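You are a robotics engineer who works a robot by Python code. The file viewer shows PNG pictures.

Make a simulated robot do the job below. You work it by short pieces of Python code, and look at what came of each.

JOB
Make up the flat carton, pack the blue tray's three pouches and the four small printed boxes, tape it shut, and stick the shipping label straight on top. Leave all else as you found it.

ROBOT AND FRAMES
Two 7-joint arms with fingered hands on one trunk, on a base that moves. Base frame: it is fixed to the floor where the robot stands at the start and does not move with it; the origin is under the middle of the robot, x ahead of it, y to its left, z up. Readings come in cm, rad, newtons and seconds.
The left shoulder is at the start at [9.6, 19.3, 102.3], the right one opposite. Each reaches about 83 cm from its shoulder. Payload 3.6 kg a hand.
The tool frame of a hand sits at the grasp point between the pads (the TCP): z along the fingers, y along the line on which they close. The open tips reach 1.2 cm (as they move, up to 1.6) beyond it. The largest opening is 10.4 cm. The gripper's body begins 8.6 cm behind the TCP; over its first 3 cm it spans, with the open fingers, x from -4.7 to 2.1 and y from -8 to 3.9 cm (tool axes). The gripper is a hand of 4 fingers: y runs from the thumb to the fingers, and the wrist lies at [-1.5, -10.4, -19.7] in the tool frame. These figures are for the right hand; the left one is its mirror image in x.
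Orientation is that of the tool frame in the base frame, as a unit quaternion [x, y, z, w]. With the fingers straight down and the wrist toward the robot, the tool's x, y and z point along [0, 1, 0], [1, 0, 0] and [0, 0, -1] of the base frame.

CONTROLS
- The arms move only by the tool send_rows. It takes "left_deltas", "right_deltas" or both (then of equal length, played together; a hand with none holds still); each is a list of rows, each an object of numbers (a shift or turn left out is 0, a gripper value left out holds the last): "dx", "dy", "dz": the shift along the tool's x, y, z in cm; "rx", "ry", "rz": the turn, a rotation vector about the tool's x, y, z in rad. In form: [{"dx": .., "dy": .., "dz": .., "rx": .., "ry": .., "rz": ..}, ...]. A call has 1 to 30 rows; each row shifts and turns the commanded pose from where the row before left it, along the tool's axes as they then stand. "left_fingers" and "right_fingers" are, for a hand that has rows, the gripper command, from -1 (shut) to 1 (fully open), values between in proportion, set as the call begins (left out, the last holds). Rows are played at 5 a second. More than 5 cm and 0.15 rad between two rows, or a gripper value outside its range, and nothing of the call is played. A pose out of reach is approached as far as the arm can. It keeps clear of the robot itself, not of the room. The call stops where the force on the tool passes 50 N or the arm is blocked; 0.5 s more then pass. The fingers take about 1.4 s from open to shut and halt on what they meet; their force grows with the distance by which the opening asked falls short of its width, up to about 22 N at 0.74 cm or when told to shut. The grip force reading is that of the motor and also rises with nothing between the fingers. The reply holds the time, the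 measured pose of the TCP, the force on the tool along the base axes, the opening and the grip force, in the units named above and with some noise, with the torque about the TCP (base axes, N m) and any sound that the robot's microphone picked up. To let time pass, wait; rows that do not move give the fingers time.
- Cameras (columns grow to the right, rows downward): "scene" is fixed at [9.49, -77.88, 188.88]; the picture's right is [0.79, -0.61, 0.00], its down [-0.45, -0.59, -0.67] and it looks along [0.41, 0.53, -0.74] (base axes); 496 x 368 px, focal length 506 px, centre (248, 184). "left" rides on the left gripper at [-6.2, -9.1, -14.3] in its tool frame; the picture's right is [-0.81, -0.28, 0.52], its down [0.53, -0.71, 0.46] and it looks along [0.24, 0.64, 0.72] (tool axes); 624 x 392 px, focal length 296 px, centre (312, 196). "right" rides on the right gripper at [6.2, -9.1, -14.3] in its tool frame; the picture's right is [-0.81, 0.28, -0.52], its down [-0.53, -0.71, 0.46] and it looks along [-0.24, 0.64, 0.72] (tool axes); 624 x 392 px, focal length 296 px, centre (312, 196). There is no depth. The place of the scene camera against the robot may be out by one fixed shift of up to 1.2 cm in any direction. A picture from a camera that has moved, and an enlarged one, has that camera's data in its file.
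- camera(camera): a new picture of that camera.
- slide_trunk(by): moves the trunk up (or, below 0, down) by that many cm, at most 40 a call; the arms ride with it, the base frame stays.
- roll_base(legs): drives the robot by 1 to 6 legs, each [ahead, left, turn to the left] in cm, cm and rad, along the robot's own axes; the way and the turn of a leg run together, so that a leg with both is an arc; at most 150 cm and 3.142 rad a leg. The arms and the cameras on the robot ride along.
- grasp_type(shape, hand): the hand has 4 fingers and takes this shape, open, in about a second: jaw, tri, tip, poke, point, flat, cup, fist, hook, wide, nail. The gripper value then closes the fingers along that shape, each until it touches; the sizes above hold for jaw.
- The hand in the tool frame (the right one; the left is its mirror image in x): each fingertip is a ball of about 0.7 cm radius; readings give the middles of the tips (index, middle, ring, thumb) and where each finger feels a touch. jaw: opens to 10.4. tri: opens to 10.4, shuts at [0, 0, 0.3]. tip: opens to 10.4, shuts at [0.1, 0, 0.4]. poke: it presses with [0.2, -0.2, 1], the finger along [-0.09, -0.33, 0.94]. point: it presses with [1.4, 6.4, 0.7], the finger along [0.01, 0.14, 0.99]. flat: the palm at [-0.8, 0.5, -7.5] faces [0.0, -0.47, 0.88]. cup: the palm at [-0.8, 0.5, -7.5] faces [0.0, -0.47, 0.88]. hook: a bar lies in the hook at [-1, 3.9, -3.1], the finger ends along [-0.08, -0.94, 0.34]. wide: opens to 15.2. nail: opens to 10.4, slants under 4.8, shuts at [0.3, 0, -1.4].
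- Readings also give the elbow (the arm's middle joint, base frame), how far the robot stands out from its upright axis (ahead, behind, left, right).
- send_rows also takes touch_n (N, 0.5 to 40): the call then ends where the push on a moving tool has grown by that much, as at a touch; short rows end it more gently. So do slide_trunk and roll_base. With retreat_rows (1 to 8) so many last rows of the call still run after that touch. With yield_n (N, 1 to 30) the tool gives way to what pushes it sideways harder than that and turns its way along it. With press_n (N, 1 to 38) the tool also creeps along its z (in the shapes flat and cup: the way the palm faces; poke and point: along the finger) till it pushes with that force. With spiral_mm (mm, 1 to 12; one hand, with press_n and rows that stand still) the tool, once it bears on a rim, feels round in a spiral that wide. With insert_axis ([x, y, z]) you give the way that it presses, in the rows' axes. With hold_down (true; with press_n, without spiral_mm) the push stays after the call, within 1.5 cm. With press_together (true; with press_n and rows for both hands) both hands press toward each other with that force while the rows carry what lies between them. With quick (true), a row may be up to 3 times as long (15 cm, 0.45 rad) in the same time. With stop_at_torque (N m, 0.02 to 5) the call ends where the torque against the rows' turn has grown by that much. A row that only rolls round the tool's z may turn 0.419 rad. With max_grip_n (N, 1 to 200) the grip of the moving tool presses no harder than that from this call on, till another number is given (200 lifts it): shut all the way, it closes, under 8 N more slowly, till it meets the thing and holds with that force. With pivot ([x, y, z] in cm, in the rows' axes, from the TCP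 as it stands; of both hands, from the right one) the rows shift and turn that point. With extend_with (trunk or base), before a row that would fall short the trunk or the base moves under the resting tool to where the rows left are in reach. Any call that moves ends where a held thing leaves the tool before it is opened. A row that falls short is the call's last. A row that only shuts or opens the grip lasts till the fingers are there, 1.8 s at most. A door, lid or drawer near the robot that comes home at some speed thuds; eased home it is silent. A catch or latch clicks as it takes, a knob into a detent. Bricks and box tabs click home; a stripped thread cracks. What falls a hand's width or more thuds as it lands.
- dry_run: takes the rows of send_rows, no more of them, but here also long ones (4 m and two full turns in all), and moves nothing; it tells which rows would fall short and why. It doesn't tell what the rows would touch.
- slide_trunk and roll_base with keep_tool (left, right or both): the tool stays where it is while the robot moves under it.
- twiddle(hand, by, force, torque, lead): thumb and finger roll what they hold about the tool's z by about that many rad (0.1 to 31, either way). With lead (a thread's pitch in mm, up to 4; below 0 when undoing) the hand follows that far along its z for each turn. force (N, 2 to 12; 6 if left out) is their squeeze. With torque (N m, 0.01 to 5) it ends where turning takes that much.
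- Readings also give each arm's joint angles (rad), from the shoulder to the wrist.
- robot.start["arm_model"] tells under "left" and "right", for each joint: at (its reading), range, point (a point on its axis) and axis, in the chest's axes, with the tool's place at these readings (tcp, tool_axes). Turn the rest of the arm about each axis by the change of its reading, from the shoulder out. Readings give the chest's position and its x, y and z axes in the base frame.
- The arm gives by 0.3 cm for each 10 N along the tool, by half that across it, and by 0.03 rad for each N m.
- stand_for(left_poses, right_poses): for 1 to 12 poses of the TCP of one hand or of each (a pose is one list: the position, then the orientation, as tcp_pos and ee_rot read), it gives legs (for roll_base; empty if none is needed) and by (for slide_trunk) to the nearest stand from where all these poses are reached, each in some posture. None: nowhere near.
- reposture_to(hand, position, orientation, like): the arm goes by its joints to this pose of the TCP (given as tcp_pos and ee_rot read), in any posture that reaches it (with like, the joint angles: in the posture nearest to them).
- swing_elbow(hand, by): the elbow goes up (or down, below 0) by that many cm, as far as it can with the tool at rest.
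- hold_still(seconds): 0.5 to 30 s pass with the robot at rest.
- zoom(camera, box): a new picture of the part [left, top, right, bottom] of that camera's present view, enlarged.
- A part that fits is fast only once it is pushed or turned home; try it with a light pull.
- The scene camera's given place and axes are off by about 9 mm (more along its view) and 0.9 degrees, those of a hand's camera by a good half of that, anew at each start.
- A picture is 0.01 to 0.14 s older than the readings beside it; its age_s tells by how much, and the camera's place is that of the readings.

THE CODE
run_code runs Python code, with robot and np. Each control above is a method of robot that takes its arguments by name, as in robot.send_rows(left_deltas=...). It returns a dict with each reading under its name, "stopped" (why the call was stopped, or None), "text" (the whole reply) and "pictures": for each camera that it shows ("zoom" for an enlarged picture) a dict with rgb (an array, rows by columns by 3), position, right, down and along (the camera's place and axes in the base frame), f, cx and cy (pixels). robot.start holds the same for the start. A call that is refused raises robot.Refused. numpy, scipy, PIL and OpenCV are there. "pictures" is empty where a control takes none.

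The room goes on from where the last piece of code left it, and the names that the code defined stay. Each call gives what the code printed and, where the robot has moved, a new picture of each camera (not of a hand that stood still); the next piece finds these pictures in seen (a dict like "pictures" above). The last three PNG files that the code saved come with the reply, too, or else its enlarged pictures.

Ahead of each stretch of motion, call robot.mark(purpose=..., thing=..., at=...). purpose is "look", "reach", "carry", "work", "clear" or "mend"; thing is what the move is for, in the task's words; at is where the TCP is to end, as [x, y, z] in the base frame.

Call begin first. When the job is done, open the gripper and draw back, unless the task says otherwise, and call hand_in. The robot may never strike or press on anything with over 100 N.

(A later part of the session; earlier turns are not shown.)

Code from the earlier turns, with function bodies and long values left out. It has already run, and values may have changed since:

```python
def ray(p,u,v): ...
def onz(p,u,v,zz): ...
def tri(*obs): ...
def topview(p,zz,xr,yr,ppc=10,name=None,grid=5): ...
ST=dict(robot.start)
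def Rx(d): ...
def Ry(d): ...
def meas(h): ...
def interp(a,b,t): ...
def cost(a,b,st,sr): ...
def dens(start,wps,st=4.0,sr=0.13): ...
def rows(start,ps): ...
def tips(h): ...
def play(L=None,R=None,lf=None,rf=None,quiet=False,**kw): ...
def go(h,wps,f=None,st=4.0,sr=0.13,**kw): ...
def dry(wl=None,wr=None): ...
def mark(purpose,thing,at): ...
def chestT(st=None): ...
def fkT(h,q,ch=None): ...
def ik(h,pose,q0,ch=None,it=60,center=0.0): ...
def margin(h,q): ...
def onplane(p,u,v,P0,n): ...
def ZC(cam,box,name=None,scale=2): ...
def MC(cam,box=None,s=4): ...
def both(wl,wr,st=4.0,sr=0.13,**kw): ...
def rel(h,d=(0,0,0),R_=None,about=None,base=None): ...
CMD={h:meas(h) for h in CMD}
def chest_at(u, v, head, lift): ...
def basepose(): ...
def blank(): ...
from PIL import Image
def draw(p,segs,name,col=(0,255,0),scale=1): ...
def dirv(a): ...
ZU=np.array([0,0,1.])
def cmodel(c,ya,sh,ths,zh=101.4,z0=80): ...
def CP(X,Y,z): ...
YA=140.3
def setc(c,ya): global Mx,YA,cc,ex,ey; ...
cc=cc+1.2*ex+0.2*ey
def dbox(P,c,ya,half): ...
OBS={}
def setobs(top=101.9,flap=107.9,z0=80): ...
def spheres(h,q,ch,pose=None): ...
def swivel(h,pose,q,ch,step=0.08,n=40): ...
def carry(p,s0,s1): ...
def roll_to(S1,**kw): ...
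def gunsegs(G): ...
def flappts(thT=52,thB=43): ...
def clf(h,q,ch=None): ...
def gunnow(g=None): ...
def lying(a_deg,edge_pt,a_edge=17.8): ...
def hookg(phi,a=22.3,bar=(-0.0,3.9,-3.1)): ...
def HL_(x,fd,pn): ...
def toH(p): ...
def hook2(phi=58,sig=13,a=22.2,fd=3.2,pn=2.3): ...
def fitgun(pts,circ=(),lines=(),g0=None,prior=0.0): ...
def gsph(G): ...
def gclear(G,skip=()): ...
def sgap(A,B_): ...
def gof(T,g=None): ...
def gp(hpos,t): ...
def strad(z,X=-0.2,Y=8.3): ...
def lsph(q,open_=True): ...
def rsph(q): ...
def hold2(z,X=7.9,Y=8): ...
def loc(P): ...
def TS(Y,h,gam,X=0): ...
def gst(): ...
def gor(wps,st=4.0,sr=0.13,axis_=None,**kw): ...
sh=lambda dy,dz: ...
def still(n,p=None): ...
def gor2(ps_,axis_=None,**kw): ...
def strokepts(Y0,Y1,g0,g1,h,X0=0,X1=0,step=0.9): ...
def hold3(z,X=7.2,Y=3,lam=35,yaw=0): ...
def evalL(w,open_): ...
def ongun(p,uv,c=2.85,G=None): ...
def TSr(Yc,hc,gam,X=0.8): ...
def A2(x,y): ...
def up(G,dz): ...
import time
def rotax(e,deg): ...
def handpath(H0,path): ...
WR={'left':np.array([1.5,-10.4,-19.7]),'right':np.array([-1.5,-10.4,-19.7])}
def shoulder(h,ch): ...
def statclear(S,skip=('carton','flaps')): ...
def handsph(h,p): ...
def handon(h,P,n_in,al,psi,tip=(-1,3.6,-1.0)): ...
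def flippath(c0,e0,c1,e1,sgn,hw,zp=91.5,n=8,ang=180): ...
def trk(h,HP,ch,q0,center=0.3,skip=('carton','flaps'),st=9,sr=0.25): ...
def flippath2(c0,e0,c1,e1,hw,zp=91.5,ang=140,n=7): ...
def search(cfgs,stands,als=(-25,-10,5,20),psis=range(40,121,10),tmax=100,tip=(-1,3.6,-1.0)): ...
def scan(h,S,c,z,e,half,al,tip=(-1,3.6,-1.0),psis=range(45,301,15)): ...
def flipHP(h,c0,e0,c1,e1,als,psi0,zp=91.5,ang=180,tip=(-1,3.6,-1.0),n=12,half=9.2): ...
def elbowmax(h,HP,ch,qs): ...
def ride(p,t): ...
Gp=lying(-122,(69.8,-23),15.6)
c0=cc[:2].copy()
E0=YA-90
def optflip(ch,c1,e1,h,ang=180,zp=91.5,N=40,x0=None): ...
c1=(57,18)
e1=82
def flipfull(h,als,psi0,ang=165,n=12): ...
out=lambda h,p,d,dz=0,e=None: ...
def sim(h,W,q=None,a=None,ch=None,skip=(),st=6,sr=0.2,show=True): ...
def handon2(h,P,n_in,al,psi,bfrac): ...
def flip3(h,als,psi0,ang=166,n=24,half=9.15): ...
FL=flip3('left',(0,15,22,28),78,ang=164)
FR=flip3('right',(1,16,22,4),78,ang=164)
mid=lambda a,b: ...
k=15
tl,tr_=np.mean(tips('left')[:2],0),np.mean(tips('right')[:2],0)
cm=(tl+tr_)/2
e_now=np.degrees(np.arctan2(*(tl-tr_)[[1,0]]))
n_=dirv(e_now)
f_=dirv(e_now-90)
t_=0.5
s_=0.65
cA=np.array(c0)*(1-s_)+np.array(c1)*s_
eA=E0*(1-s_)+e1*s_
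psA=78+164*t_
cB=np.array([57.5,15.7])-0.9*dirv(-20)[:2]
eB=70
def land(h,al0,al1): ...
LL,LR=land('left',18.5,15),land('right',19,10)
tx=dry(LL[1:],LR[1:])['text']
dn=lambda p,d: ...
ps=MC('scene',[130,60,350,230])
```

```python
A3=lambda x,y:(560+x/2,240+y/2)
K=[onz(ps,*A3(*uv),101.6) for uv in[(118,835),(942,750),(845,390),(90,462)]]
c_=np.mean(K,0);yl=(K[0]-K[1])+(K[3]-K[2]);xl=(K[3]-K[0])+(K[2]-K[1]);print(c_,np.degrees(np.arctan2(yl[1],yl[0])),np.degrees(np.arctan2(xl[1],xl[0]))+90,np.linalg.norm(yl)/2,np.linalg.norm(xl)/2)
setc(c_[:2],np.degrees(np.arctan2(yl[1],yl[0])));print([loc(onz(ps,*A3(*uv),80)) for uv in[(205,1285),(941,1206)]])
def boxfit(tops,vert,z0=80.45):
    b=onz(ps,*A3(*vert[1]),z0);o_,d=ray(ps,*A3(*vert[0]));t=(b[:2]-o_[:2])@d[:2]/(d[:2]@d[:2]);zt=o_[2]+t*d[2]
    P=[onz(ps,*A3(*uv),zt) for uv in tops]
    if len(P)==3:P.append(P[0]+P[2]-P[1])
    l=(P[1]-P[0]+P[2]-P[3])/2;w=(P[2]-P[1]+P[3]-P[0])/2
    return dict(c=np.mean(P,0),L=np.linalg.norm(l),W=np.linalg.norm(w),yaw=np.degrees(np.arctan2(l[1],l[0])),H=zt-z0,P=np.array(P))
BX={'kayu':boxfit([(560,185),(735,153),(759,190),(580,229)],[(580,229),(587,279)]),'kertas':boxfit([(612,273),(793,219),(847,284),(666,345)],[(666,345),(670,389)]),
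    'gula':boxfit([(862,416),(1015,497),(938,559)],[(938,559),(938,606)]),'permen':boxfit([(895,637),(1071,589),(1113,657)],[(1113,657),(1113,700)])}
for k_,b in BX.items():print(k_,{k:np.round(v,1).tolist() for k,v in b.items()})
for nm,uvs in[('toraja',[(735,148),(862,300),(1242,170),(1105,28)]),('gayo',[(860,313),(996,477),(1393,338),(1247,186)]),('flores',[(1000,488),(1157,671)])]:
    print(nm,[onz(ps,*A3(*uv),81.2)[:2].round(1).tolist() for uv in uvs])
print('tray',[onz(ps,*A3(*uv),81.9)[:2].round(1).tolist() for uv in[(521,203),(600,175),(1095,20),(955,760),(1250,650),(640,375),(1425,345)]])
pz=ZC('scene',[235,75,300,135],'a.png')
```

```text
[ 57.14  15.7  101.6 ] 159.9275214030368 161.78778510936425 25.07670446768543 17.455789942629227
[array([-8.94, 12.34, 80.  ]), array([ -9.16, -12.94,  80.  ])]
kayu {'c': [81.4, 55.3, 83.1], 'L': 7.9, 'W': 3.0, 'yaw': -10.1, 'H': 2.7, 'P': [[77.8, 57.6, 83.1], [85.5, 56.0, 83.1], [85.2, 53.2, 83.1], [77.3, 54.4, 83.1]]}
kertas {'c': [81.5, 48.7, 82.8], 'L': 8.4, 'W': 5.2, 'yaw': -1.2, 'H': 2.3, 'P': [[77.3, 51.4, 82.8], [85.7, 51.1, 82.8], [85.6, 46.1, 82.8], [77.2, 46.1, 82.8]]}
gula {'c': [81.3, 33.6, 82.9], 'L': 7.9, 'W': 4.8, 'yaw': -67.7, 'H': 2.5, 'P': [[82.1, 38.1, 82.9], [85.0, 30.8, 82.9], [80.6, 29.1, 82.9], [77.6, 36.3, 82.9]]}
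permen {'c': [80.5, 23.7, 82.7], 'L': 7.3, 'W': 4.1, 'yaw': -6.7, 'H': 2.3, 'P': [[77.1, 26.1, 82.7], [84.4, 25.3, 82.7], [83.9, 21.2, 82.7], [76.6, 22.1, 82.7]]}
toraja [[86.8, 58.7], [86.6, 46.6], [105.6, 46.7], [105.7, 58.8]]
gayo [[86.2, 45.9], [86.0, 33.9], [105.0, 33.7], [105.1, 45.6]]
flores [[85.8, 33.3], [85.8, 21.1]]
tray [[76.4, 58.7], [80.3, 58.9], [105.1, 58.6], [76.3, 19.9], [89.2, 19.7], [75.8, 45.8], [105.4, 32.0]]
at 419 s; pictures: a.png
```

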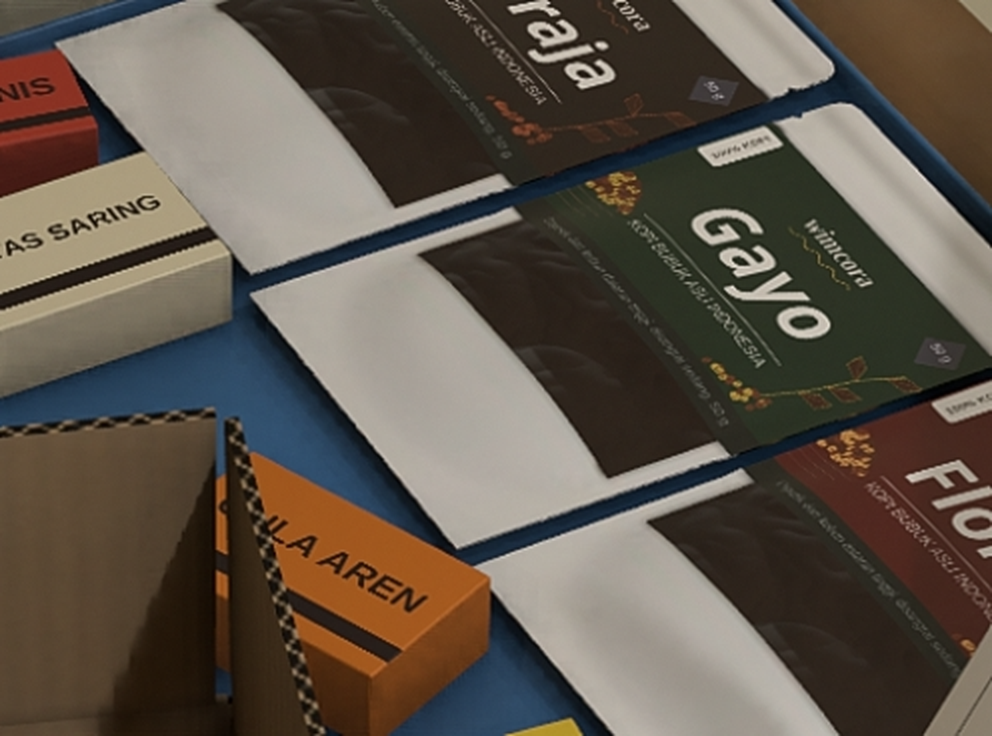

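```python
def setopen(top=101.7):
    setobs(101.9,None);del OBS['carton']
    OBS['gun']=((Gp[0]+Gp[1]@np.array([14,5.5,0]))[:2].tolist()+[83],-122,(16,6.2,3.2))
    zc,hz=(80+top)/2,(top-80)/2
    for nm,X,Y,half in[('wL',9.05,0,(12.9,.2,hz)),('wR',-9.05,0,(12.9,.2,hz)),('wN',0,12.8,(.2,9.2,hz)),('wF',0,-12.8,(.2,9.2,hz))]:OBS[nm]=(CP(X,Y,zc),YA,half)
    OBS['tray']=((90.8,39.3,81),0,(15.2,19.8,1.0))
setopen()
def HS(h,p,w):
    m=-1 if h=='left' else 1;o=w/2+0.8;S=[]
    for x in(0.6,-1.1,-2.8):S+=[(x*m,o,0.2,0.75),(x*m,o*0.8+1.6,-3,1.0),(x*m,o*0.35+2.6,-6,1.1)]
    S+=[(0,-o,0.2,0.75),(0.3*m,-o*0.8-1.3,-3,1.1),(0.6*m,-o*0.4-2.6,-6,1.5),(0.6*m,-3.8,-9,2.0),(-1.1*m,1,-8.3,2.5),(-2.6*m,1,-8.3,2.1),(-1.3*m,-2,-11,3.2),(-1.5*m,-6,-14,3.9),(-1.5*m,-10.4,-19.7,5.2),(6.2*m,-9.1,-14.3,2.3),(3.5*m,-7.8,-14.3,1.2)]
    S=np.array(S);return np.c_[S[:,:3]@p[1].T+p[0],S[:,3]]
def hclear(h,p,w,skip=('tray','table')):
    S=HS(h,p,w);return min((round(float((dbox(S[:,:3],*o)-S[:,3]).min()),1),k,int((dbox(S[:,:3],*o)-S[:,3]).argmin())) for k,o in OBS.items() if k not in skip)
def top(P,yaw,tx=0,ty=0):
    # fingers down, tool y along yaw; tx>0 brings the wrist over the TCP, ty>0 swings the wrist toward tool +x
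    y=dirv(yaw);R_=np.column_stack([np.cross(y,-ZU),y,-ZU]);return (np.array(P,float),R_@Rx(tx)@Ry(-ty))
p_=top((0,0,0),0,20,0);print(p_[1]@WR['left']);p_=top((0,0,0),0,0,10);print(p_[1]@WR['left'],top((0,0,0),0)[1][:,0])
for yaw in(YA-180,YA-90,YA-270):
  for X,Y in[(4.2,-5),(-4.2,-5),(4.2,3),(-4.2,3)] if yaw==YA-180 else [(3.2,-4.6),(-3.2,-4.6),(3.2,4.6),(-3.2,4.6)]:
    b=max(((min(hclear('left',top(CP(X,Y,83.3),yaw,tx,ty),6)[0],1.8)-0.02*abs(tx)-0.03*abs(ty),tx,ty) for tx in range(0,45,3) for ty in range(-24,25,3)))
    print(round(yaw),X,Y,b[1:],hclear('left',top(CP(X,Y,83.3),yaw,*b[1:]),6))
```

```text
[-3.04  1.5  22.07]
[-10.4    4.9   19.14] [0. 1. 0.]
-20 4.2 -5 (0, -9) (1.1, 'wL', 6)
-20 -4.2 -5 (18, 18) (0.8, 'wL', 17)
-20 4.2 3 (18, -9) (1.1, 'wL', 6)
-20 -4.2 3 (24, 18) (0.9, 'wL', 17)
70 3.2 -4.6 (9, 3) (-0.4, 'wL', 1)
70 -3.2 -4.6 (39, 9) (1.8, 'wF', 18)
70 3.2 4.6 (9, 0) (-0.4, 'wL', 1)
70 -3.2 4.6 (39, 0) (1.8, 'wR', 9)
-110 3.2 -4.6 (39, 0) (1.8, 'wL', 9)
-110 -3.2 -4.6 (9, 0) (-0.4, 'wR', 7)
-110 3.2 4.6 (39, 9) (1.8, 'wL', 9)
-110 -3.2 4.6 (9, 3) (-0.4, 'wR', 1)
at 419 s; pictures: none, as the robot has not moved
```

```python
def armclear(h,q,ch):
    S=spheres(h,q,ch)[:11];return min((round(float((dbox(S[:,:3],*o)-S[:,3]).min()),1),k) for k,o in OBS.items())
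def ikc(h,p,ch,seeds):
    b=None
    for s_ in seeds:
        q,e,_=ik(h,p,s_,ch,it=60,center=0.3)
        if e>0.01:continue
        for _ in range(3):q,e,_p=ik(h,p,q,ch,it=12,center=0.3)
        x=(round(margin(h,q),2),armclear(h,q,ch),round(float(elbowmax(h,0,ch,[q])),0),q)
        if b is None or x[0]>b[0]:b=x
    return b
PICK={'permen':top((80.5,23.7,82),-97,8,-8),'gula':top((81.3,33.6,82),22,8,0),'kertas':top((81.5,48.7,82),89,5,5),'kayu':top((81.4,55.3,82.2),80,0,5),
      'inNL':top(CP(4.2,3,83.3),YA-180,18,-9),'inNR':top(CP(-4.2,3,83.3),YA-180,24,18),'inFL':top(CP(4.2,-5,83.3),YA-180,5,-9),'inFR':top(CP(-4.2,-5,83.3),YA-180,18,18),
      'dragG':top((89,40,82.5),-60,0,-20),'dragT':top((89,51,82.5),0,0,0),'pouch':top((85,38,81.3),-90,3,-5),'pouchin':top(CP(0,0,87),YA-270,12,0)}
sd=[np.array([1.6,.5,-1.0,1.2,1.6,-1.5,0.5]),np.array([1.6,.5,-1.0,1.2,1.6,-1.5,2.4])]
t0=time.time();T_=[]
for S in[(u,v,hd,lf) for u in(21,25) for v in(8,14,20) for hd in(-8,5,18) for lf in(10,16,21)]:
    ch=chest_at(*S);rr={k:ikc('left',p,ch,sd) for k,p in PICK.items()}
    sc=[-.5 if x is None else min(x[0],.3)+.05*min(x[1][0],3)+.04*min(54-x[2],0) for x in rr.values()]
    T_.append((round(float(np.mean(sorted(sc)[:5])),2),S,rr))
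T_.sort(key=lambda x:-x[0]);print(time.time()-t0)
for sc,S,rr in T_[:5]:print(sc,S,{k:x and x[:3] for k,x in rr.items()})
```

```text
38.73823595046997
0.2 (21, 14, -8, 21) {'permen': (0.83, (8.9, 'wL'), 45.0), 'gula': (0.8, (5.9, 'wall'), 51.0), 'kertas': (0.48, (5.7, 'wall'), 51.0), 'kayu': (0.61, (3.0, 'wall'), 54.0), 'inNL': (0.21, (-0.5, 'wL'), 49.0), 'inNR': (0.29, (-1.9, 'wL'), 49.0), 'inFL': (0.35, (-2.4, 'wL'), 48.0), 'inFR': (0.49, (-2.5, 'wL'), 47.0), 'dragG': (0.98, (6.4, 'wall'), 51.0), 'dragT': (0.89, (3.0, 'wall'), 53.0), 'pouch': (0.12, (9.4, 'wall'), 41.0), 'pouchin': (0.43, (2.4, 'wL'), 49.0)}
0.2 (25, 14, 5, 21) {'permen': (0.76, (8.9, 'wL'), 46.0), 'gula': (0.75, (5.6, 'wall'), 51.0), 'kertas': (0.44, (5.2, 'wall'), 51.0), 'kayu': (0.55, (2.3, 'wall'), 54.0), 'inNL': (0.25, (-0.7, 'wL'), 49.0), 'inNR': (0.32, (-2.4, 'wL'), 49.0), 'inFL': (0.38, (-2.9, 'wL'), 48.0), 'inFR': (0.53, (-3.0, 'wL'), 47.0), 'dragG': (0.97, (5.9, 'wall'), 52.0), 'dragT': (0.91, (2.7, 'wall'), 54.0), 'pouch': (0.15, (9.3, 'wall'), 41.0), 'pouchin': (0.47, (2.2, 'wL'), 49.0)}
0.19 (25, 14, 18, 10) {'permen': (0.53, (8.5, 'wL'), 46.0), 'gula': (0.63, (4.8, 'wall'), 52.0), 'kertas': (0.34, (4.0, 'wall'), 52.0), 'kayu': (0.42, (0.8, 'wall'), 56.0), 'inNL': (0.19, (-0.0, 'wL'), 49.0), 'inNR': (0.26, (-2.4, 'wL'), 50.0), 'inFL': (0.32, (-2.0, 'wL'), 48.0), 'inFR': (0.49, (-2.9, 'wL'), 47.0), 'dragG': (0.75, (4.9, 'wall'), 53.0), 'dragT': (0.86, (1.9, 'wall'), 55.0), 'pouch': (0.28, (7.7, 'wL'), 43.0), 'pouchin': (0.49, (1.8, 'wL'), 49.0)}
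0.18 (21, 14, 5, 10) {'permen': (0.69, (8.2, 'wL'), 46.0), 'gula': (0.63, (4.7, 'wall'), 52.0), 'kertas': (0.35, (4.0, 'wall'), 52.0), 'kayu': (0.43, (1.0, 'wall'), 55.0), 'inNL': (0.16, (-0.2, 'wL'), 49.0), 'inNR': (0.23, (-2.4, 'wL'), 50.0), 'inFL': (0.29, (-2.1, 'wL'), 48.0), 'inFR': (0.45, (-2.8, 'wL'), 47.0), 'dragG': (1.0, (4.8, 'wall'), 53.0), 'dragT': (0.98, (2.1, 'wall'), 55.0), 'pouch': (0.42, (7.8, 'wL'), 45.0), 'pouchin': (0.45, (1.7, 'wL'), 49.0)}
0.15 (21, 14, -8, 16) {'permen': (0.79, (9.1, 'wF'), 47.0), 'gula': (0.72, (4.4, 'wall'), 52.0), 'kertas': (0.4, (3.7, 'wall'), 53.0), 'kayu': (0.52, (1.1, 'wall'), 55.0), 'inNL': (0.1, (-0.4, 'wL'), 49.0), 'inNR': (0.17, (-2.2, 'wL'), 50.0), 'inFL': (0.23, (-2.2, 'wL'), 48.0), 'inFR': (0.38, (-2.6, 'wL'), 47.0), 'dragG': (1.16, (4.0, 'wall'), 53.0), 'dragT': (1.07, (1.9, 'wall'), 55.0), 'pouch': (0.61, (8.5, 'wall'), 47.0), 'pouchin': (0.34, (2.1, 'wL'), 49.0)}
at 419 s; pictures: none, as the robot has not moved
```

```python
def midelbow(h,p,ch,seeds,dz=0):
    # posture with the elbow at the mean height of shoulder and wrist (+dz), as the controller tends to
    x=ikc(h,p,ch,seeds)
    if x is None:return None
    b=None
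    for q in swivel(h,p,x[3],ch,step=0.1,n=14):
        P=fkT(h,q,ch)[2];d=abs(P[3][2]-(P[1][2]+P[5][2])/2-dz)
        if (P[3][1]-(P[1][1]+P[5][1])/2)*(1 if h=='left' else -1)>0 and (b is None or d<b[0]):b=(d,q,P[3])
    return round(margin(h,b[1]),2),armclear(h,b[1],ch),b[2].round(0).tolist(),b[1]
for S in[(21,14,-8,21),(23,13,0,21),(23,13,0,25)]:
    ch=chest_at(*S);print(S)
    for nm,X,Y,tx,ty in[('NL',4.2,3,18,-9),('NR',-4.2,3,22,16),('FL',4.2,-5,12,-9),('FR',-4.2,-5,18,16)]:
        print('  ',nm,[(z,dz,midelbow('left',top(CP(X,Y,z),YA-180,tx,ty),ch,sd[:1],dz)[:2]) for z in(83.3,85) for dz in(0,4)],midelbow('left',top(CP(X,Y,85),YA-180,tx,ty),ch,sd[:1])[2])
    print('  ',{k:(lambda x:x and x[:3])(midelbow('left',PICK[k],ch,sd)) for k in('permen','gula','kertas','kayu','dragG','dragT','pouch','pouchin')})
```

```text
(21, 14, -8, 21)
   NL [(83.3, 0, (0.21, (0.6, 'wL'))), (83.3, 4, (0.21, (1.8, 'wL'))), (85, 0, (0.18, (2.3, 'wL'))), (85, 4, (0.18, (3.0, 'wN')))] [56.0, 48.0, 115.0]
   NR [(83.3, 0, (0.27, (0.1, 'wL'))), (83.3, 4, (0.27, (0.9, 'wL'))), (85, 0, (0.23, (1.4, 'wL'))), (85, 4, (0.23, (2.2, 'wL')))] [56.0, 48.0, 114.0]
   FL [(83.3, 0, (0.41, (0.2, 'wL'))), (83.3, 4, (0.41, (1.3, 'wL'))), (85, 0, (0.38, (1.9, 'wL'))), (85, 4, (0.38, (2.6, 'wL')))] [57.0, 46.0, 115.0]
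   FR [(83.3, 0, (0.49, (-0.2, 'wL'))), (83.3, 4, (0.49, (0.6, 'wL'))), (85, 0, (0.46, (1.4, 'wL'))), (85, 4, (0.46, (2.2, 'wL')))] [57.0, 45.0, 115.0]
   {'permen': (1.02, (9.1, 'wF'), [57.0, 45.0, 112.0]), 'gula': (0.87, (5.8, 'wall'), [53.0, 51.0, 112.0]), 'kertas': (0.54, (5.5, 'wall'), [53.0, 51.0, 113.0]), 'kayu': (0.63, (2.9, 'wall'), [50.0, 53.0, 112.0]), 'dragG': (0.98, (5.0, 'wall'), [53.0, 51.0, 112.0]), 'dragT': (0.89, (2.7, 'wall'), [51.0, 53.0, 112.0]), 'pouch': (0.11, (9.4, 'wall'), [59.0, 40.0, 112.0]), 'pouchin': (0.43, (2.5, 'wL'), [56.0, 49.0, 115.0])}
(23, 13, 0, 21)
   NL [(83.3, 0, (0.23, (0.7, 'wL'))), (83.3, 4, (0.23, (1.5, 'wL'))), (85, 0, (0.2, (2.4, 'wL'))), (85, 4, (0.2, (2.9, 'wL')))] [56.0, 48.0, 116.0]
   NR [(83.3, 0, (0.29, (-0.1, 'wL'))), (83.3, 4, (0.29, (0.7, 'wL'))), (85, 0, (0.25, (1.6, 'wL'))), (85, 4, (0.25, (2.4, 'wL')))] [56.0, 48.0, 115.0]
   FL [(83.3, 0, (0.43, (0.2, 'wL'))), (83.3, 4, (0.43, (1.1, 'wL'))), (85, 0, (0.4, (1.9, 'wL'))), (85, 4, (0.4, (2.8, 'wL')))] [56.0, 46.0, 115.0]
   FR [(83.3, 0, (0.52, (-0.1, 'wL'))), (83.3, 4, (0.48, (0.8, 'wL'))), (85, 0, (0.48, (1.1, 'wL'))), (85, 4, (0.48, (2.0, 'wL')))] [56.0, 46.0, 113.0]
   {'permen': (0.91, (9.1, 'wF'), [56.0, 45.0, 112.0]), 'gula': (0.89, (6.1, 'wall'), [53.0, 50.0, 113.0]), 'kertas': (0.53, (6.0, 'wall'), [53.0, 50.0, 112.0]), 'kayu': (0.65, (3.3, 'wall'), [50.0, 53.0, 112.0]), 'dragG': (0.94, (5.6, 'wall'), [52.0, 51.0, 112.0]), 'dragT': (0.84, (3.0, 'wall'), [51.0, 52.0, 112.0]), 'pouch': None, 'pouchin': (0.46, (2.5, 'wL'), [55.0, 48.0, 116.0])}
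(23, 13, 0, 25)
   NL [(83.3, 0, (0.34, (1.0, 'wL'))), (83.3, 4, (0.31, (2.0, 'wN'))), (85, 0, (0.3, (2.7, 'wL'))), (85, 4, (0.3, (3.0, 'wN')))] [54.0, 48.0, 117.0]
   NR [(83.3, 0, (0.4, (0.4, 'wL'))), (83.3, 4, (0.39, (1.1, 'wL'))), (85, 0, (0.35, (2.0, 'wL'))), (85, 4, (0.35, (2.8, 'wL')))] [55.0, 47.0, 117.0]
   FL [(83.3, 0, (0.54, (0.6, 'wL'))), (83.3, 4, (0.49, (1.4, 'wL'))), (85, 0, (0.5, (2.3, 'wL'))), (85, 4, (0.46, (3.1, 'wL')))] [55.0, 46.0, 116.0]
   FR [(83.3, 0, (0.62, (0.1, 'wL'))), (83.3, 4, (0.42, (1.2, 'wL'))), (85, 0, (0.58, (1.7, 'wL'))), (85, 4, (0.5, (2.5, 'wL')))] [55.0, 45.0, 116.0]
   {'permen': (0.82, (9.1, 'wF'), [56.0, 42.0, 115.0]), 'gula': (0.95, (7.1, 'wL'), [53.0, 49.0, 114.0]), 'kertas': (0.64, (8.2, 'wall'), [53.0, 48.0, 114.0]), 'kayu': (0.76, (5.4, 'wall'), [51.0, 51.0, 114.0]), 'dragG': (0.73, (8.2, 'wall'), [53.0, 48.0, 114.0]), 'dragT': (0.6, (4.2, 'wall'), [52.0, 49.0, 114.0]), 'pouch': None, 'pouchin': (0.55, (2.5, 'wL'), [54.0, 48.0, 117.0])}
at 419 s; pictures: none, as the robot has not moved
```

```python
S0=tuple(basepose());S2=(22.3,14,-4)
hov=top((79,27,106),-90,8,-8);hv0=carry(hov,S2,S0)
WL=[interp(rel('left',(1,2,14)),hv0,0.25),hv0];WRr=[rel('right',(-2,-7,5)),rel('right',(-5,-15,9))]
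sim('left',WL);sim('right',WRr)
print([hclear('left',p,0) for p in dens(CMD['left'],WL,6,.3)])
print([hclear('left',carry(hv0,S0,tuple(np.array(S0)*(1-t)+np.array(S2)*t)),8)[:2] for t in(0,.5,1)],hclear('right',carry(WRr[-1],S0,S2),0))
tx=dry(WL,WRr)['text']
if 'short' not in tx:
    mark('reach','Permen Jahe box',(80.5,23.7,82))
    r=both(WL,WRr,st=3.8,sr=0.13,lf=0.4)
    r=roll_to(S2)
    pl=MC('left');Image.fromarray(pl['rgb']).resize((1664,1045),Image.LANCZOS).save('b.png')
```

```text
l [ 0.1  1.2  0.2  1.8  2.4 -1.3  2.5] e0.00 m0.44 (1.5, 'wall', 4) elb [ 36.  55. 114.] 56
  l [-1.2  0.1  2.6  2.5  2.9 -1.5  3. ] e4.15 m0.00 (-0.3, 'wL', 12) elb [ -1.  35. 125.] 57
  r [ 0.2  0.9 -0.3  2.4  1.5 -0.9  2.4] e0.00 m0.16 (5.3, 'printer', 12) elb [ 15. -34. 103.] 
  r [-0.2  1.1  0.3  2.4  2.  -0.9  2.2] e0.00 m0.14 (9.6, 'label', 12) elb [ 10. -38. 111.] 
[(2.2, 'wL', 6), (1.7, 'wL', 6), (4.2, 'wL', 0), (3.5, 'wL', 1), (2.9, 'wL', 1), (2.8, 'wL', 0), (2.9, 'wF', 0), (3.2, 'wF', 0), (4.3, 'wF', 0), (5.8, 'wF', 0), (7.5, 'wF', 0)]
[(7.5, 'wF'), (6.6, 'wF'), (6.5, 'wF')] (7.5, 'wR', 0)
left hand would fall short: row 2 (row 2: joint 5, 7 at its end (1 is at the shoulder); short by 11.5 cm and 1.449 rad; another posture of the arm reaches the last pose; with extend_with the robot looks for a place from which the rows are in reach)
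left fingertips at the last pose, as now bent (base frame): [[78.6, -0.7, 105.3], [80.2, -1.0, 105.7], [81.6, -1.7, 106.2], [79.3, -0.3, 105.7]]
right fingertips at the last pose, as now bent (base frame): [[45.8, -18.7, 102.1], [44.4, -17.9, 102.5], [42.8, -17.1, 102.6], [45.1, -18.6, 102.8]]
at 419 s; pictures: scene
```

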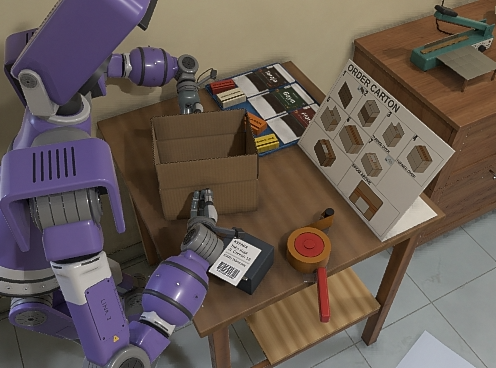

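```python
hov=top((79,46.5,97),80,8,5);hv0=carry(hov,S2,S0)
WL=[interp(rel('left',(3,5,6)),hv0,0.3),hv0];WRr=[rel('right',(-1,-7,4)),rel('right',(-1,-16,8))]
sim('left',WL);sim('right',WRr)
print([hclear('left',p,3)[:2] for p in dens(CMD['left'],WL,6,.3)])
print([hclear('left',carry(hv0,S0,tuple(np.array(S0)*(1-t)+np.array(S2)*t)),8)[:2] for t in(0,.5,1)],hclear('right',carry(WRr[-1],S0,S2),0))
tx=dry(WL,WRr)['text']
if 'short' not in tx:
    mark('reach','Kertas Saring box',(81.5,48.7,82))
    r=both(WL,WRr,st=3.8,sr=0.13,lf=0.4)
    r=roll_to(S2)
    pl=MC('left');Image.fromarray(pl['rgb']).resize((1664,1045),Image.LANCZOS).save('b.png')
```

```text
l [ 1.   1.2 -0.6  1.3  2.  -1.6  1.6] e0.00 m0.38 (4.2, 'wall', 4) elb [ 44.  52. 115.] 53
  l [ 1.8  1.  -1.5  1.6  1.  -1.7  2.1] e0.00 m0.33 (4.5, 'wall', 4) elb [ 54.  45. 120.] 52
  r [ 0.2  0.8 -0.3  2.3  1.5 -0.9  2.4] e0.00 m0.21 (4.7, 'printer', 12) elb [ 16. -34. 102.] 
  r [ 0.1  1.1  0.   2.2  2.  -1.   2.2] e0.00 m0.24 (8.5, 'label', 12) elb [ 14. -39. 109.] 
[(6.4, 'wall'), (7.2, 'wall'), (10.0, 'wL'), (10.3, 'wL'), (10.8, 'wL'), (8.5, 'card')]
[(8.5, 'card'), (12.8, 'card'), (7.8, 'wall')] (6.4, 'wR', 0)
every row is in reach
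left fingertips at the last pose, as now bent (base frame): [[85.7, 17.9, 96.4], [84.2, 18.5, 96.4], [82.9, 19.5, 96.6], [84.9, 17.7, 96.7]]
right fingertips at the last pose, as now bent (base frame): [[49.6, -20.4, 101.0], [48.1, -19.5, 101.5], [46.6, -18.8, 101.5], [48.9, -20.3, 101.8]]
t 422.2 stopped: None
  left p [80.87 31.91 96.97] err [-0.09 -0.35 -0.03] 0.4deg F [-0.75 -0.94  0.8 ] M [ 0.05 -0.02 -0.01] gap 7.25 grip 0.0 
      q [ 1.37  0.86 -0.91  1.58  0.69 -1.89  1.92] elbow [ 52.99  43.22 113.14]
  right p [ 51.59 -11.93 101.32] err [ 0.17  0.34 -0.16] 0.2deg F [0.03 0.41 0.  ] M [ 0.   -0.01  0.01] gap 0.0 grip 10.2 
      q [ 0.09  1.11 -0.02  2.23  1.97 -0.94  2.18] elbow [ 13.81 -38.67 109.47]
  > left joints allow a turn about the tool's z of: [3.316, -1.396]
  > right joints allow a turn about the tool's z of: [1.571, -2.443]
  > stops so far: 1
t 423.7 stopped: None
  left p [79.31 45.92 96.84] err [-1.65 13.66 -0.16] 7.7deg F [ 0.52  0.49 -0.6 ] M [-0.02  0.01 -0.04] gap 7.25 grip 0.0 
      q [ 1.37  0.86 -0.91  1.58  0.69 -1.89  1.92] elbow [ 50.02  53.41 113.05]
  right p [ 56.2   -1.63 101.32] err [ 4.77 10.64 -0.16] 7.6deg F [-0.18 -0.13  0.7 ] M [0.02 0.   0.01] gap 0.0 grip 9.6 
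      q [ 0.09  1.11 -0.02  2.23  1.97 -0.94  2.18] elbow [ 22.85 -33.61 109.36]
  > stops so far: 1
base [22.3 14.4 -4.6]
at 424 s; pictures: scene, right, left, b.png
```

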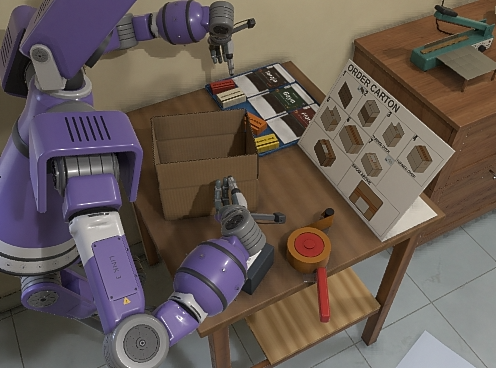

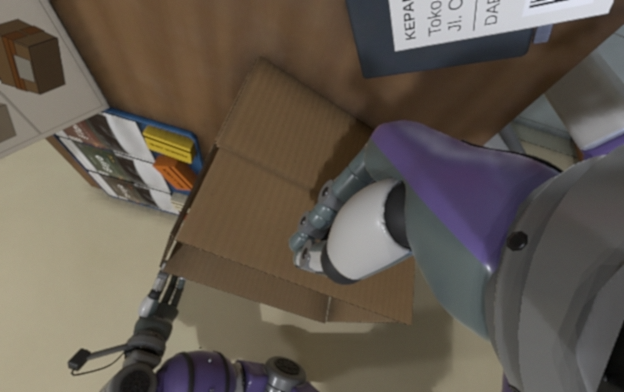

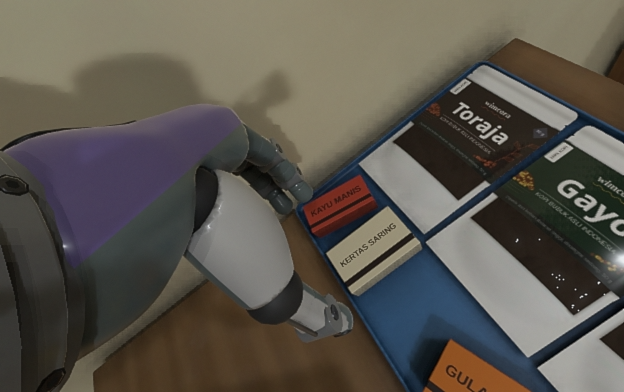

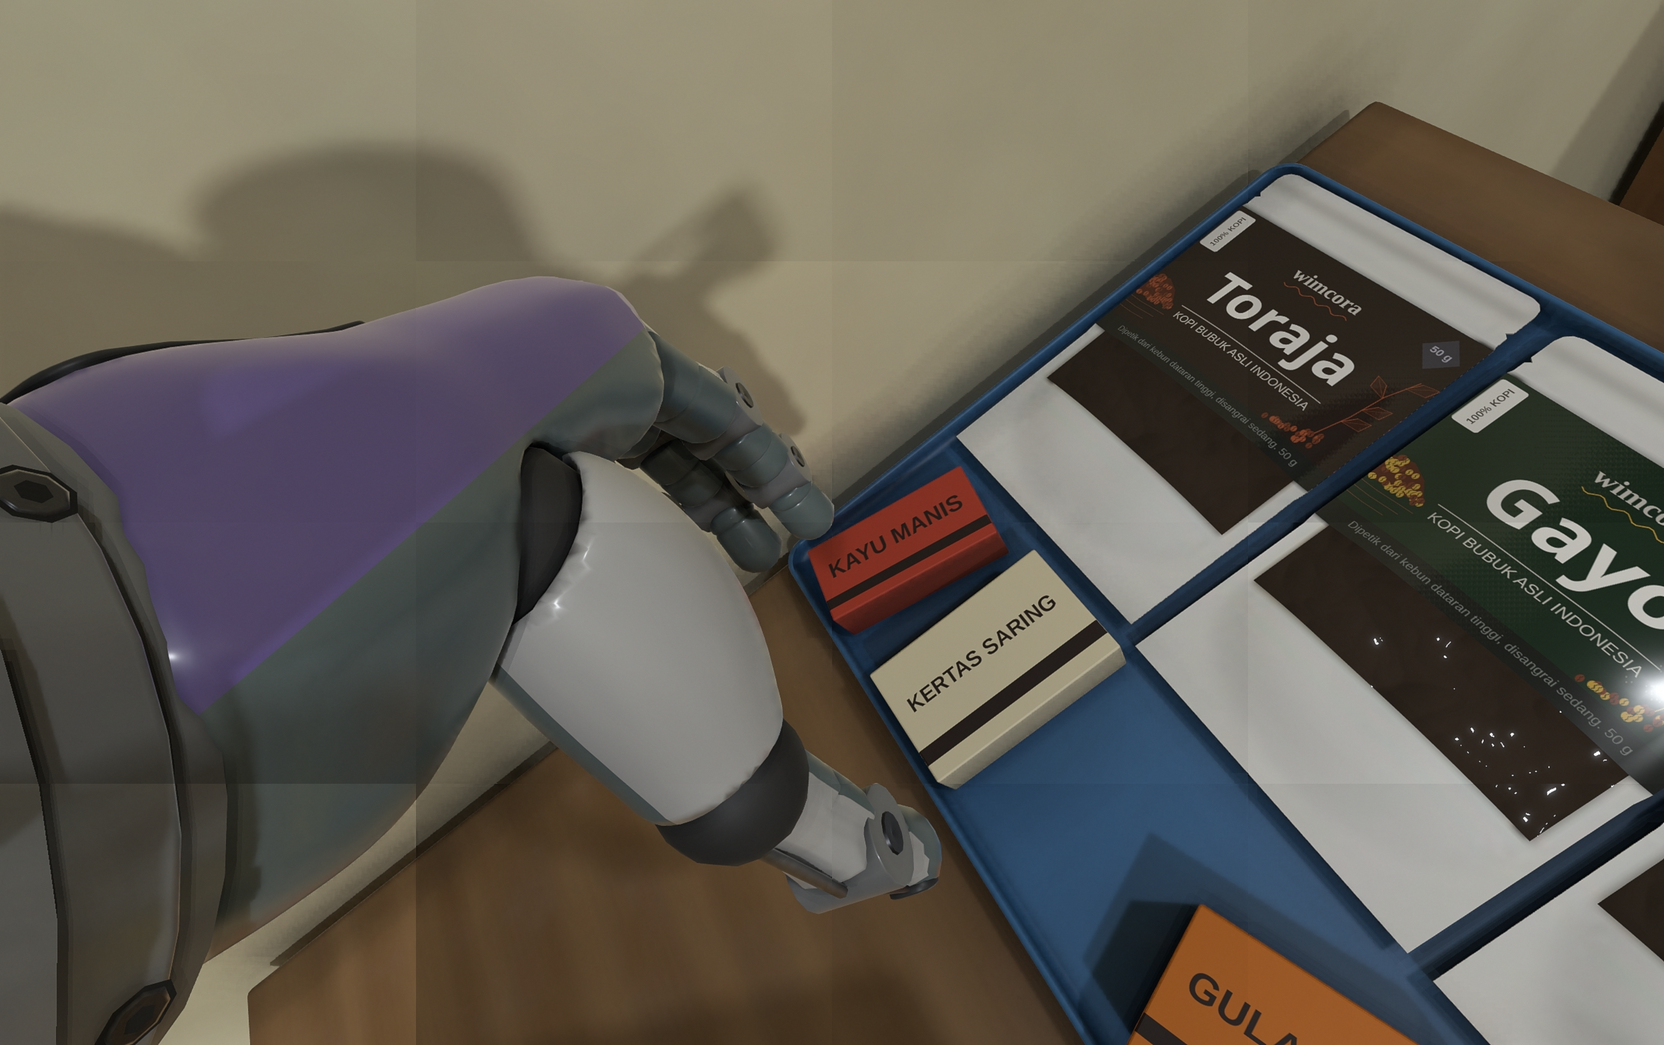

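```python
ps_items=ps
def T2(l,s): return tri((pl,l[0]*1.5,l[1]*1.5),(ps_items,*A3(*s)))
for nm,prs in dict(kertas=[((871,677),(612,273)),((1034,549),(793,219)),((1125,648),(847,284)),((939,781),(666,345))],kayu=[((808,548),(560,185)),((963,467),(735,153)),((996,526),(759,190)),((836,619),(580,229))],gula=[((1202,904),(862,416))],
   kbot=[((951,789),(670,389)),((1126,665),(847,327))],pouch=[((957,437),(735,148)),((1129,626),(862,300)),((1137,647),(860,313)),((1408,953),(996,477)),((1434,982),(1000,488))],window=[((1254,580),(970,286)),((1531,840),(1093,432)),((1047,377),(838,123)),((1222,534),(953,256))]).items():
    print(nm,[(T2(*x)[0].round(1).tolist(),T2(*x)[1][0]) for x in prs])
topview(pl,82.8,(73,92),(38,62),40,'a.png',grid=2)
```

```text
kertas [([77.3, 51.2, 82.9], 0.06), ([85.8, 51.3, 82.6], 0.02), ([85.7, 46.0, 82.8], 0.1), ([77.3, 46.2, 82.6], 0.01)]
kayu [([78.1, 58.3, 82.6], 0.03), ([85.8, 56.5, 82.6], 0.09), ([85.1, 52.9, 83.3], 0.08), ([77.3, 54.3, 83.0], 0.13)]
gula [([82.2, 38.2, 82.8], 0.02)]
kbot [([77.2, 46.2, 80.4], 0.13), ([85.6, 46.0, 80.6], 0.01)]
pouch [([86.8, 58.9, 81.1], 0.05), ([86.7, 47.0, 80.9], 0.08), ([86.3, 46.2, 80.9], 0.01), ([86.1, 34.2, 80.9], 0.01), ([86.0, 33.4, 81.1], 0.11)]
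window [([91.3, 45.5, 80.9], 0.01), ([91.1, 34.7, 81.0], 0.04), ([91.7, 58.4, 81.0], 0.02), ([91.7, 47.7, 80.9], 0.05)]
at 424 s; pictures: a.png
```

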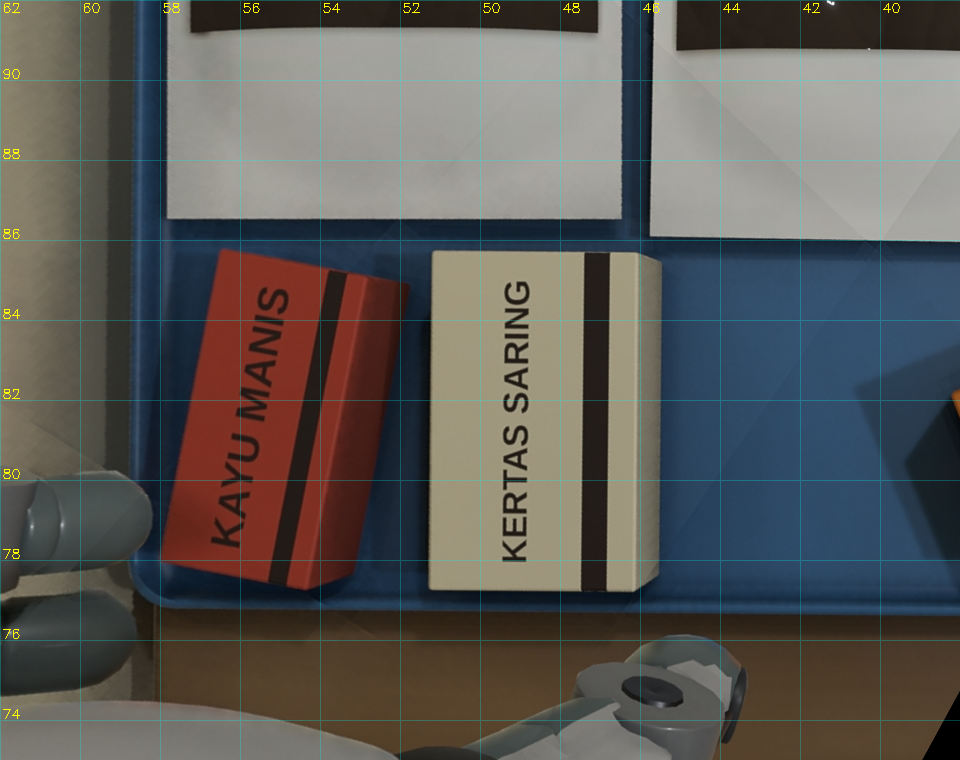

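```python
def fo(w): return float(np.clip(-1+2*w/10.4,-1,1))
g=top((81.9,48.25,82.15),89.5,2,5)
W=[(g[0]+[-0.3,0,6],g[1]),g];sim('left',W)
r=go('left',[W[0]],f=fo(6.5),st=3.2,quiet=True)
r=go('left',[g],st=1.6,touch_n=4)
if not r['stopped']:
    r=play(L=[g],lf=-1,max_grip_n=10)
    print([np.round(t,1).tolist() for t in tips('left')])
```

```text
l [ 1.4  0.8 -1.2  1.3  0.7 -1.7  2.1] e0.00 m0.22 (3.6, 'wall', 4) elb [ 52.  51. 112.] 53
  l [ 1.4  0.7 -1.2  1.1  0.6 -1.6  2.1] e0.00 m0.38 (6.6, 'wall', 4) elb [ 53.  48. 110.] 50
t 427.8 stopped: stopped in row 4 (left hand): the force on the tool changed by as much as was asked; the commanded pose now lies on the row's line, as far along as the tool got
  left p [81.86 48.21 83.  ] err [-0.04 -0.04  0.85] 0.2deg F [0.26 0.25 1.  ] M [ 0.05 -0.02  0.02] gap 6.48 grip 0.0 
      q [ 1.27  0.65 -1.02  1.11  0.47 -1.63  2.05] elbow [ 51.77  47.66 108.46]
  > left_touch: [-, [1.1, 5.36, -0.07], -, -]
  > left joints allow a turn about the tool's z of: [1.745, -0.698]
  > stops so far: 1
  > stopped in row 4 (left hand): the force on the tool changed by as much as was asked; the commanded pose now lies on the row's line, as far along as the tool got
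at 428 s; pictures: scene, left
```

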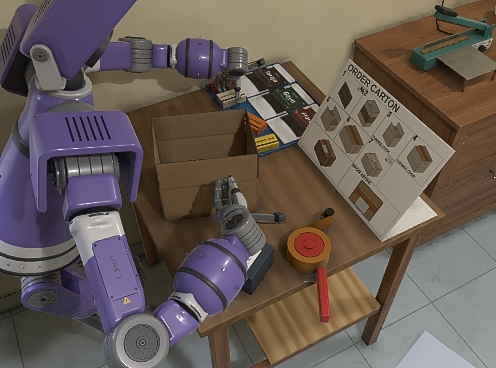

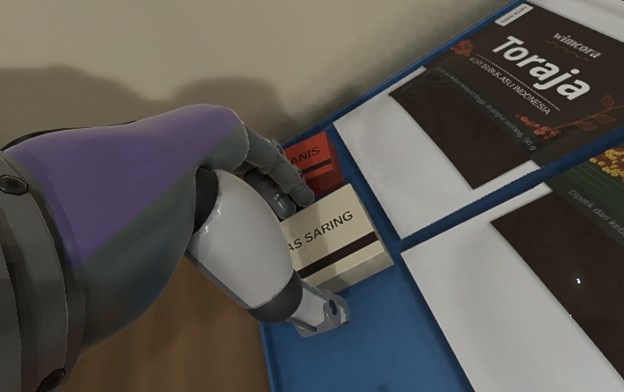

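```python
CMD['left']=(meas('left')[0],g[1]);g=(g[0]+[0,-0.35,0],g[1])
r=go('left',[(np.array([g[0][0],g[0][1],82.8]),g[1]),g],st=0.5,touch_n=7)
r=play(L=[CMD['left']],lf=-1,max_grip_n=10)
print([np.round(t,1).tolist() for t in tips('left')])
```

```text
t 428.9 stopped: None
  left p [81.78 47.95 82.23] err [-0.12  0.05  0.08] 0.2deg F [-0.28  1.07  0.1 ] M [-0.04 -0.01 -0.04] gap 6.48 grip 0.1 
      q [ 1.26  0.64 -1.02  1.1   0.46 -1.62  2.05] elbow [ 51.72  47.53 107.94]
  > left joints allow a turn about the tool's z of: [1.745, -0.524]
  > stops so far: 1
t 430.4 stopped: None
  left p [81.77 47.95 82.23] err [-0.13  0.05  0.08] 0.2deg F [-0.28 -0.76  0.  ] M [ 0.02  0.   -0.01] gap 4.74 grip 10.4 
      q [ 1.26  0.64 -1.02  1.1   0.46 -1.62  2.05] elbow [ 51.65  47.61 108.03]
  > left_mean force: [-0.11, 0.02, -0.06]
  > left_touch: [[-0.63, 2.5, 0.42], [1.1, 2.56, 0.38], [2.8, 2.39, 0.02], [-0.07, -2.67, 0.33]]
  > right_mean force: [0.12, -0.11, 0.04]
  > left joints allow a turn about the tool's z of: [1.745, -0.524]
  > stops so far: 1
[[82.5, 50.9, 81.8], [80.7, 50.9, 81.6], [79.0, 50.9, 81.9], [81.9, 44.6, 82.1]]
at 430 s; pictures: scene, left
```

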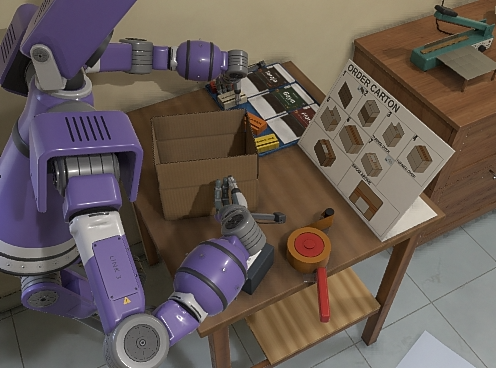

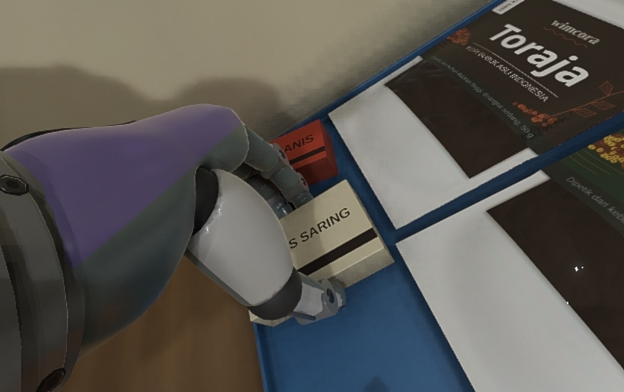

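```python
def carrypath(g,pl_,zh=106):
    hv=(np.array([pl_[0][0],pl_[0][1],zh]),pl_[1]);a=(g[0]+[0,0,5],g[1])
    m=interp(a,hv,0.45);m=(np.array([m[0][0],m[0][1],zh-3]),m[1]);m2=interp(a,hv,0.8);m2=(np.array([m2[0][0],m2[0][1],zh+0.5]),m2[1])
    return [a,m,m2,(hv[0]-[0,0,2],hv[1])]
def chk(h,W,w,boxhalf=None):
    q=np.array(ST[h+'_joint angles']);o_=[];a=CMD[h];ch=chestT()
    for wp in W:
        worst=(99,);hc=(99,);mm=9;bc=99
        for p in dens(a,[wp],5,0.2):
            x=midelbow(h,p,ch,[q])
            if x is None:print('unreachable',p[0]);continue
            q=x[3];worst=min(worst,x[1]);mm=min(mm,x[0]);hc=min(hc,hclear(h,p,w))
            if boxhalf is not None:
                Pb=np.array([[sx*boxhalf[0],sy*boxhalf[1],boxhalf[2]] for sx in(-1,0,1) for sy in(-1,0,1)])@p[1].T+p[0];bc=min(bc,min(dbox(Pb,*o).min() for k,o in OBS.items() if k[0]=='w'))
        a=wp;print('  ',wp[0].round(0),'m',mm,'arm',worst,'hand',hc,'load %.1f'%bc,x and x[2])
slot=top(CP(3.5,3,85),YA-180,18,-8)
W=carrypath(g,slot)+[slot];chk('left',W,5,(4.6,2.6,1.9));print(robot.dry_run(left_deltas=rows(CMD['left'],W))['text'].split('\n')[0]);blank()
```

```text
[82. 48. 87.] m 0.44 arm (5.9, 'wall') hand (8.2, 'wall', 7) load 11.0 [54.0, 50.0, 116.0]
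   [ 70.  35. 103.] m 0.18 arm (0.7, 'wall') hand (10.1, 'wL', 9) load 9.0 [51.0, 56.0, 123.0]
   [ 61.  26. 106.] m 0.14 arm (0.9, 'wall') hand (3.5, 'wL', 0) load 1.5 [53.0, 53.0, 126.0]
   [ 56.  20. 104.] m 0.06 arm (5.3, 'wall') hand (1.9, 'wL', 3) load 0.6 [56.0, 49.0, 124.0]
   [56. 20. 85.] m 0.06 arm (2.3, 'wL') hand (1.8, 'wL', 6) load 0.5 [55.0, 48.0, 114.0]
every row is in reach
at 430 s; pictures: scene, x.png
```

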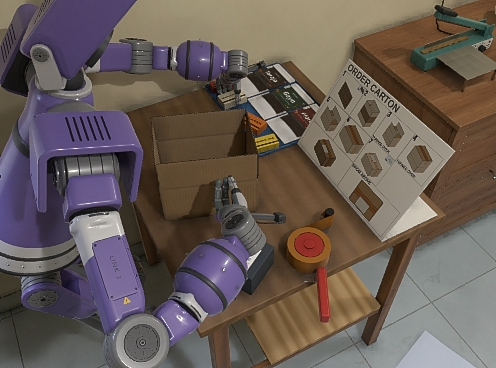

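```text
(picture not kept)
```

```python
def carrypath(g,pl_,zh=106,hv=None):
    hv=hv or (CP(1.2,-1.5,zh-1),interp(top((0,0,0),YA-180,8,0),pl_,0.5)[1]);a=(g[0]+[0,0,4.5],g[1])
    R1=interp(a,hv,0.4)[1];R2=interp(a,hv,0.8)[1]
    return [a,(np.array([79,min(g[0][1],g[0][1]*0.4+13),99.]),R1),(np.array([68,17,zh+0.3]),R2),hv]
slot=top(CP(3.2,3,85),YA-180,18,-8)
W=carrypath(g,slot)+[interp((CP(2.5,1,96),slot[1]),slot,0.0),slot];chk('left',W,5,(4.6,2.6,1.9));tx=robot.dry_run(left_deltas=rows(CMD['left'],W))['text'].split('\n')[0];print(tx);blank()
```

```text
[82. 48. 87.] m 0.44 arm (6.0, 'wall') hand (8.2, 'wall', 7) load 11.0 [54.0, 50.0, 115.0]
   [79. 32. 99.] m 0.31 arm (5.0, 'wall') hand (9.1, 'wL', 10) load 10.6 [55.0, 50.0, 121.0]
   [ 68.  17. 106.] m 0.28 arm (6.5, 'wall') hand (1.3, 'wL', 9) load 0.2 [58.0, 45.0, 125.0]
   [ 59.  16. 105.] m 0.17 arm (9.1, 'wall') hand (3.3, 'wL', 6) load 2.0 [57.0, 47.0, 126.0]
   [57. 18. 96.] m 0.15 arm (9.1, 'wall') hand (2.8, 'wL', 6) load 1.5 [57.0, 47.0, 120.0]
   [55. 20. 85.] m 0.17 arm (2.2, 'wL') hand (1.6, 'wR', 18) load 0.8 [55.0, 48.0, 114.0]
every row is in reach
at 430 s; pictures: scene, x.png
```

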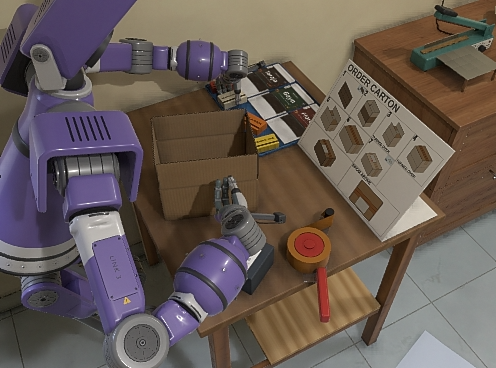

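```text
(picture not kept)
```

```python
def carrypath(g,pl_,zh=106.3,hv=None):
    hv=hv or (CP(1.2,-1.5,zh-1.3),interp(top((0,0,0),YA-180,8,0),pl_,0.5)[1]);a=(g[0]+[0,0,4.5],g[1])
    R1=interp(a,hv,0.4)[1];R2=interp(a,hv,0.8)[1]
    return [a,(np.array([79.5,min(g[0][1],g[0][1]*0.4+13),102.5]),R1),(np.array([68,17,zh+0.3]),R2),hv]
mark('carry','Kertas Saring box',slot[0])
W=carrypath(g,slot);r=go('left',W,st=4,sr=0.13)
def walls(): return cmodel(cc,YA,0,[0,0,0,0],92.3)
pl=MC('left');draw(pl,walls(),'b.png');Image.open('b.png').resize((1664,1045),Image.LANCZOS).save('b.png')
```

```text
t 434.4 stopped: None
  left p [ 58.54  16.14 105.09] err [-0.42 -0.17  0.09] 0.2deg F [0.16 0.23 0.2 ] M [-0.02  0.03  0.03] gap 4.66 grip 9.9 
      q [ 1.86  0.62 -1.36  2.36  1.2  -1.73  1.36] elbow [ 57.12  46.72 122.05]
  > left_touch: [[-0.69, 2.48, 0.39], [1.1, 2.43, 0.33], [2.7, 2.44, 0.07], [0.03, -2.6, 0.33]]
  > left joints allow a turn about the tool's z of: [4.014, -2.443]
  > stops so far: 1
at 434 s; pictures: scene, left, b.png
```

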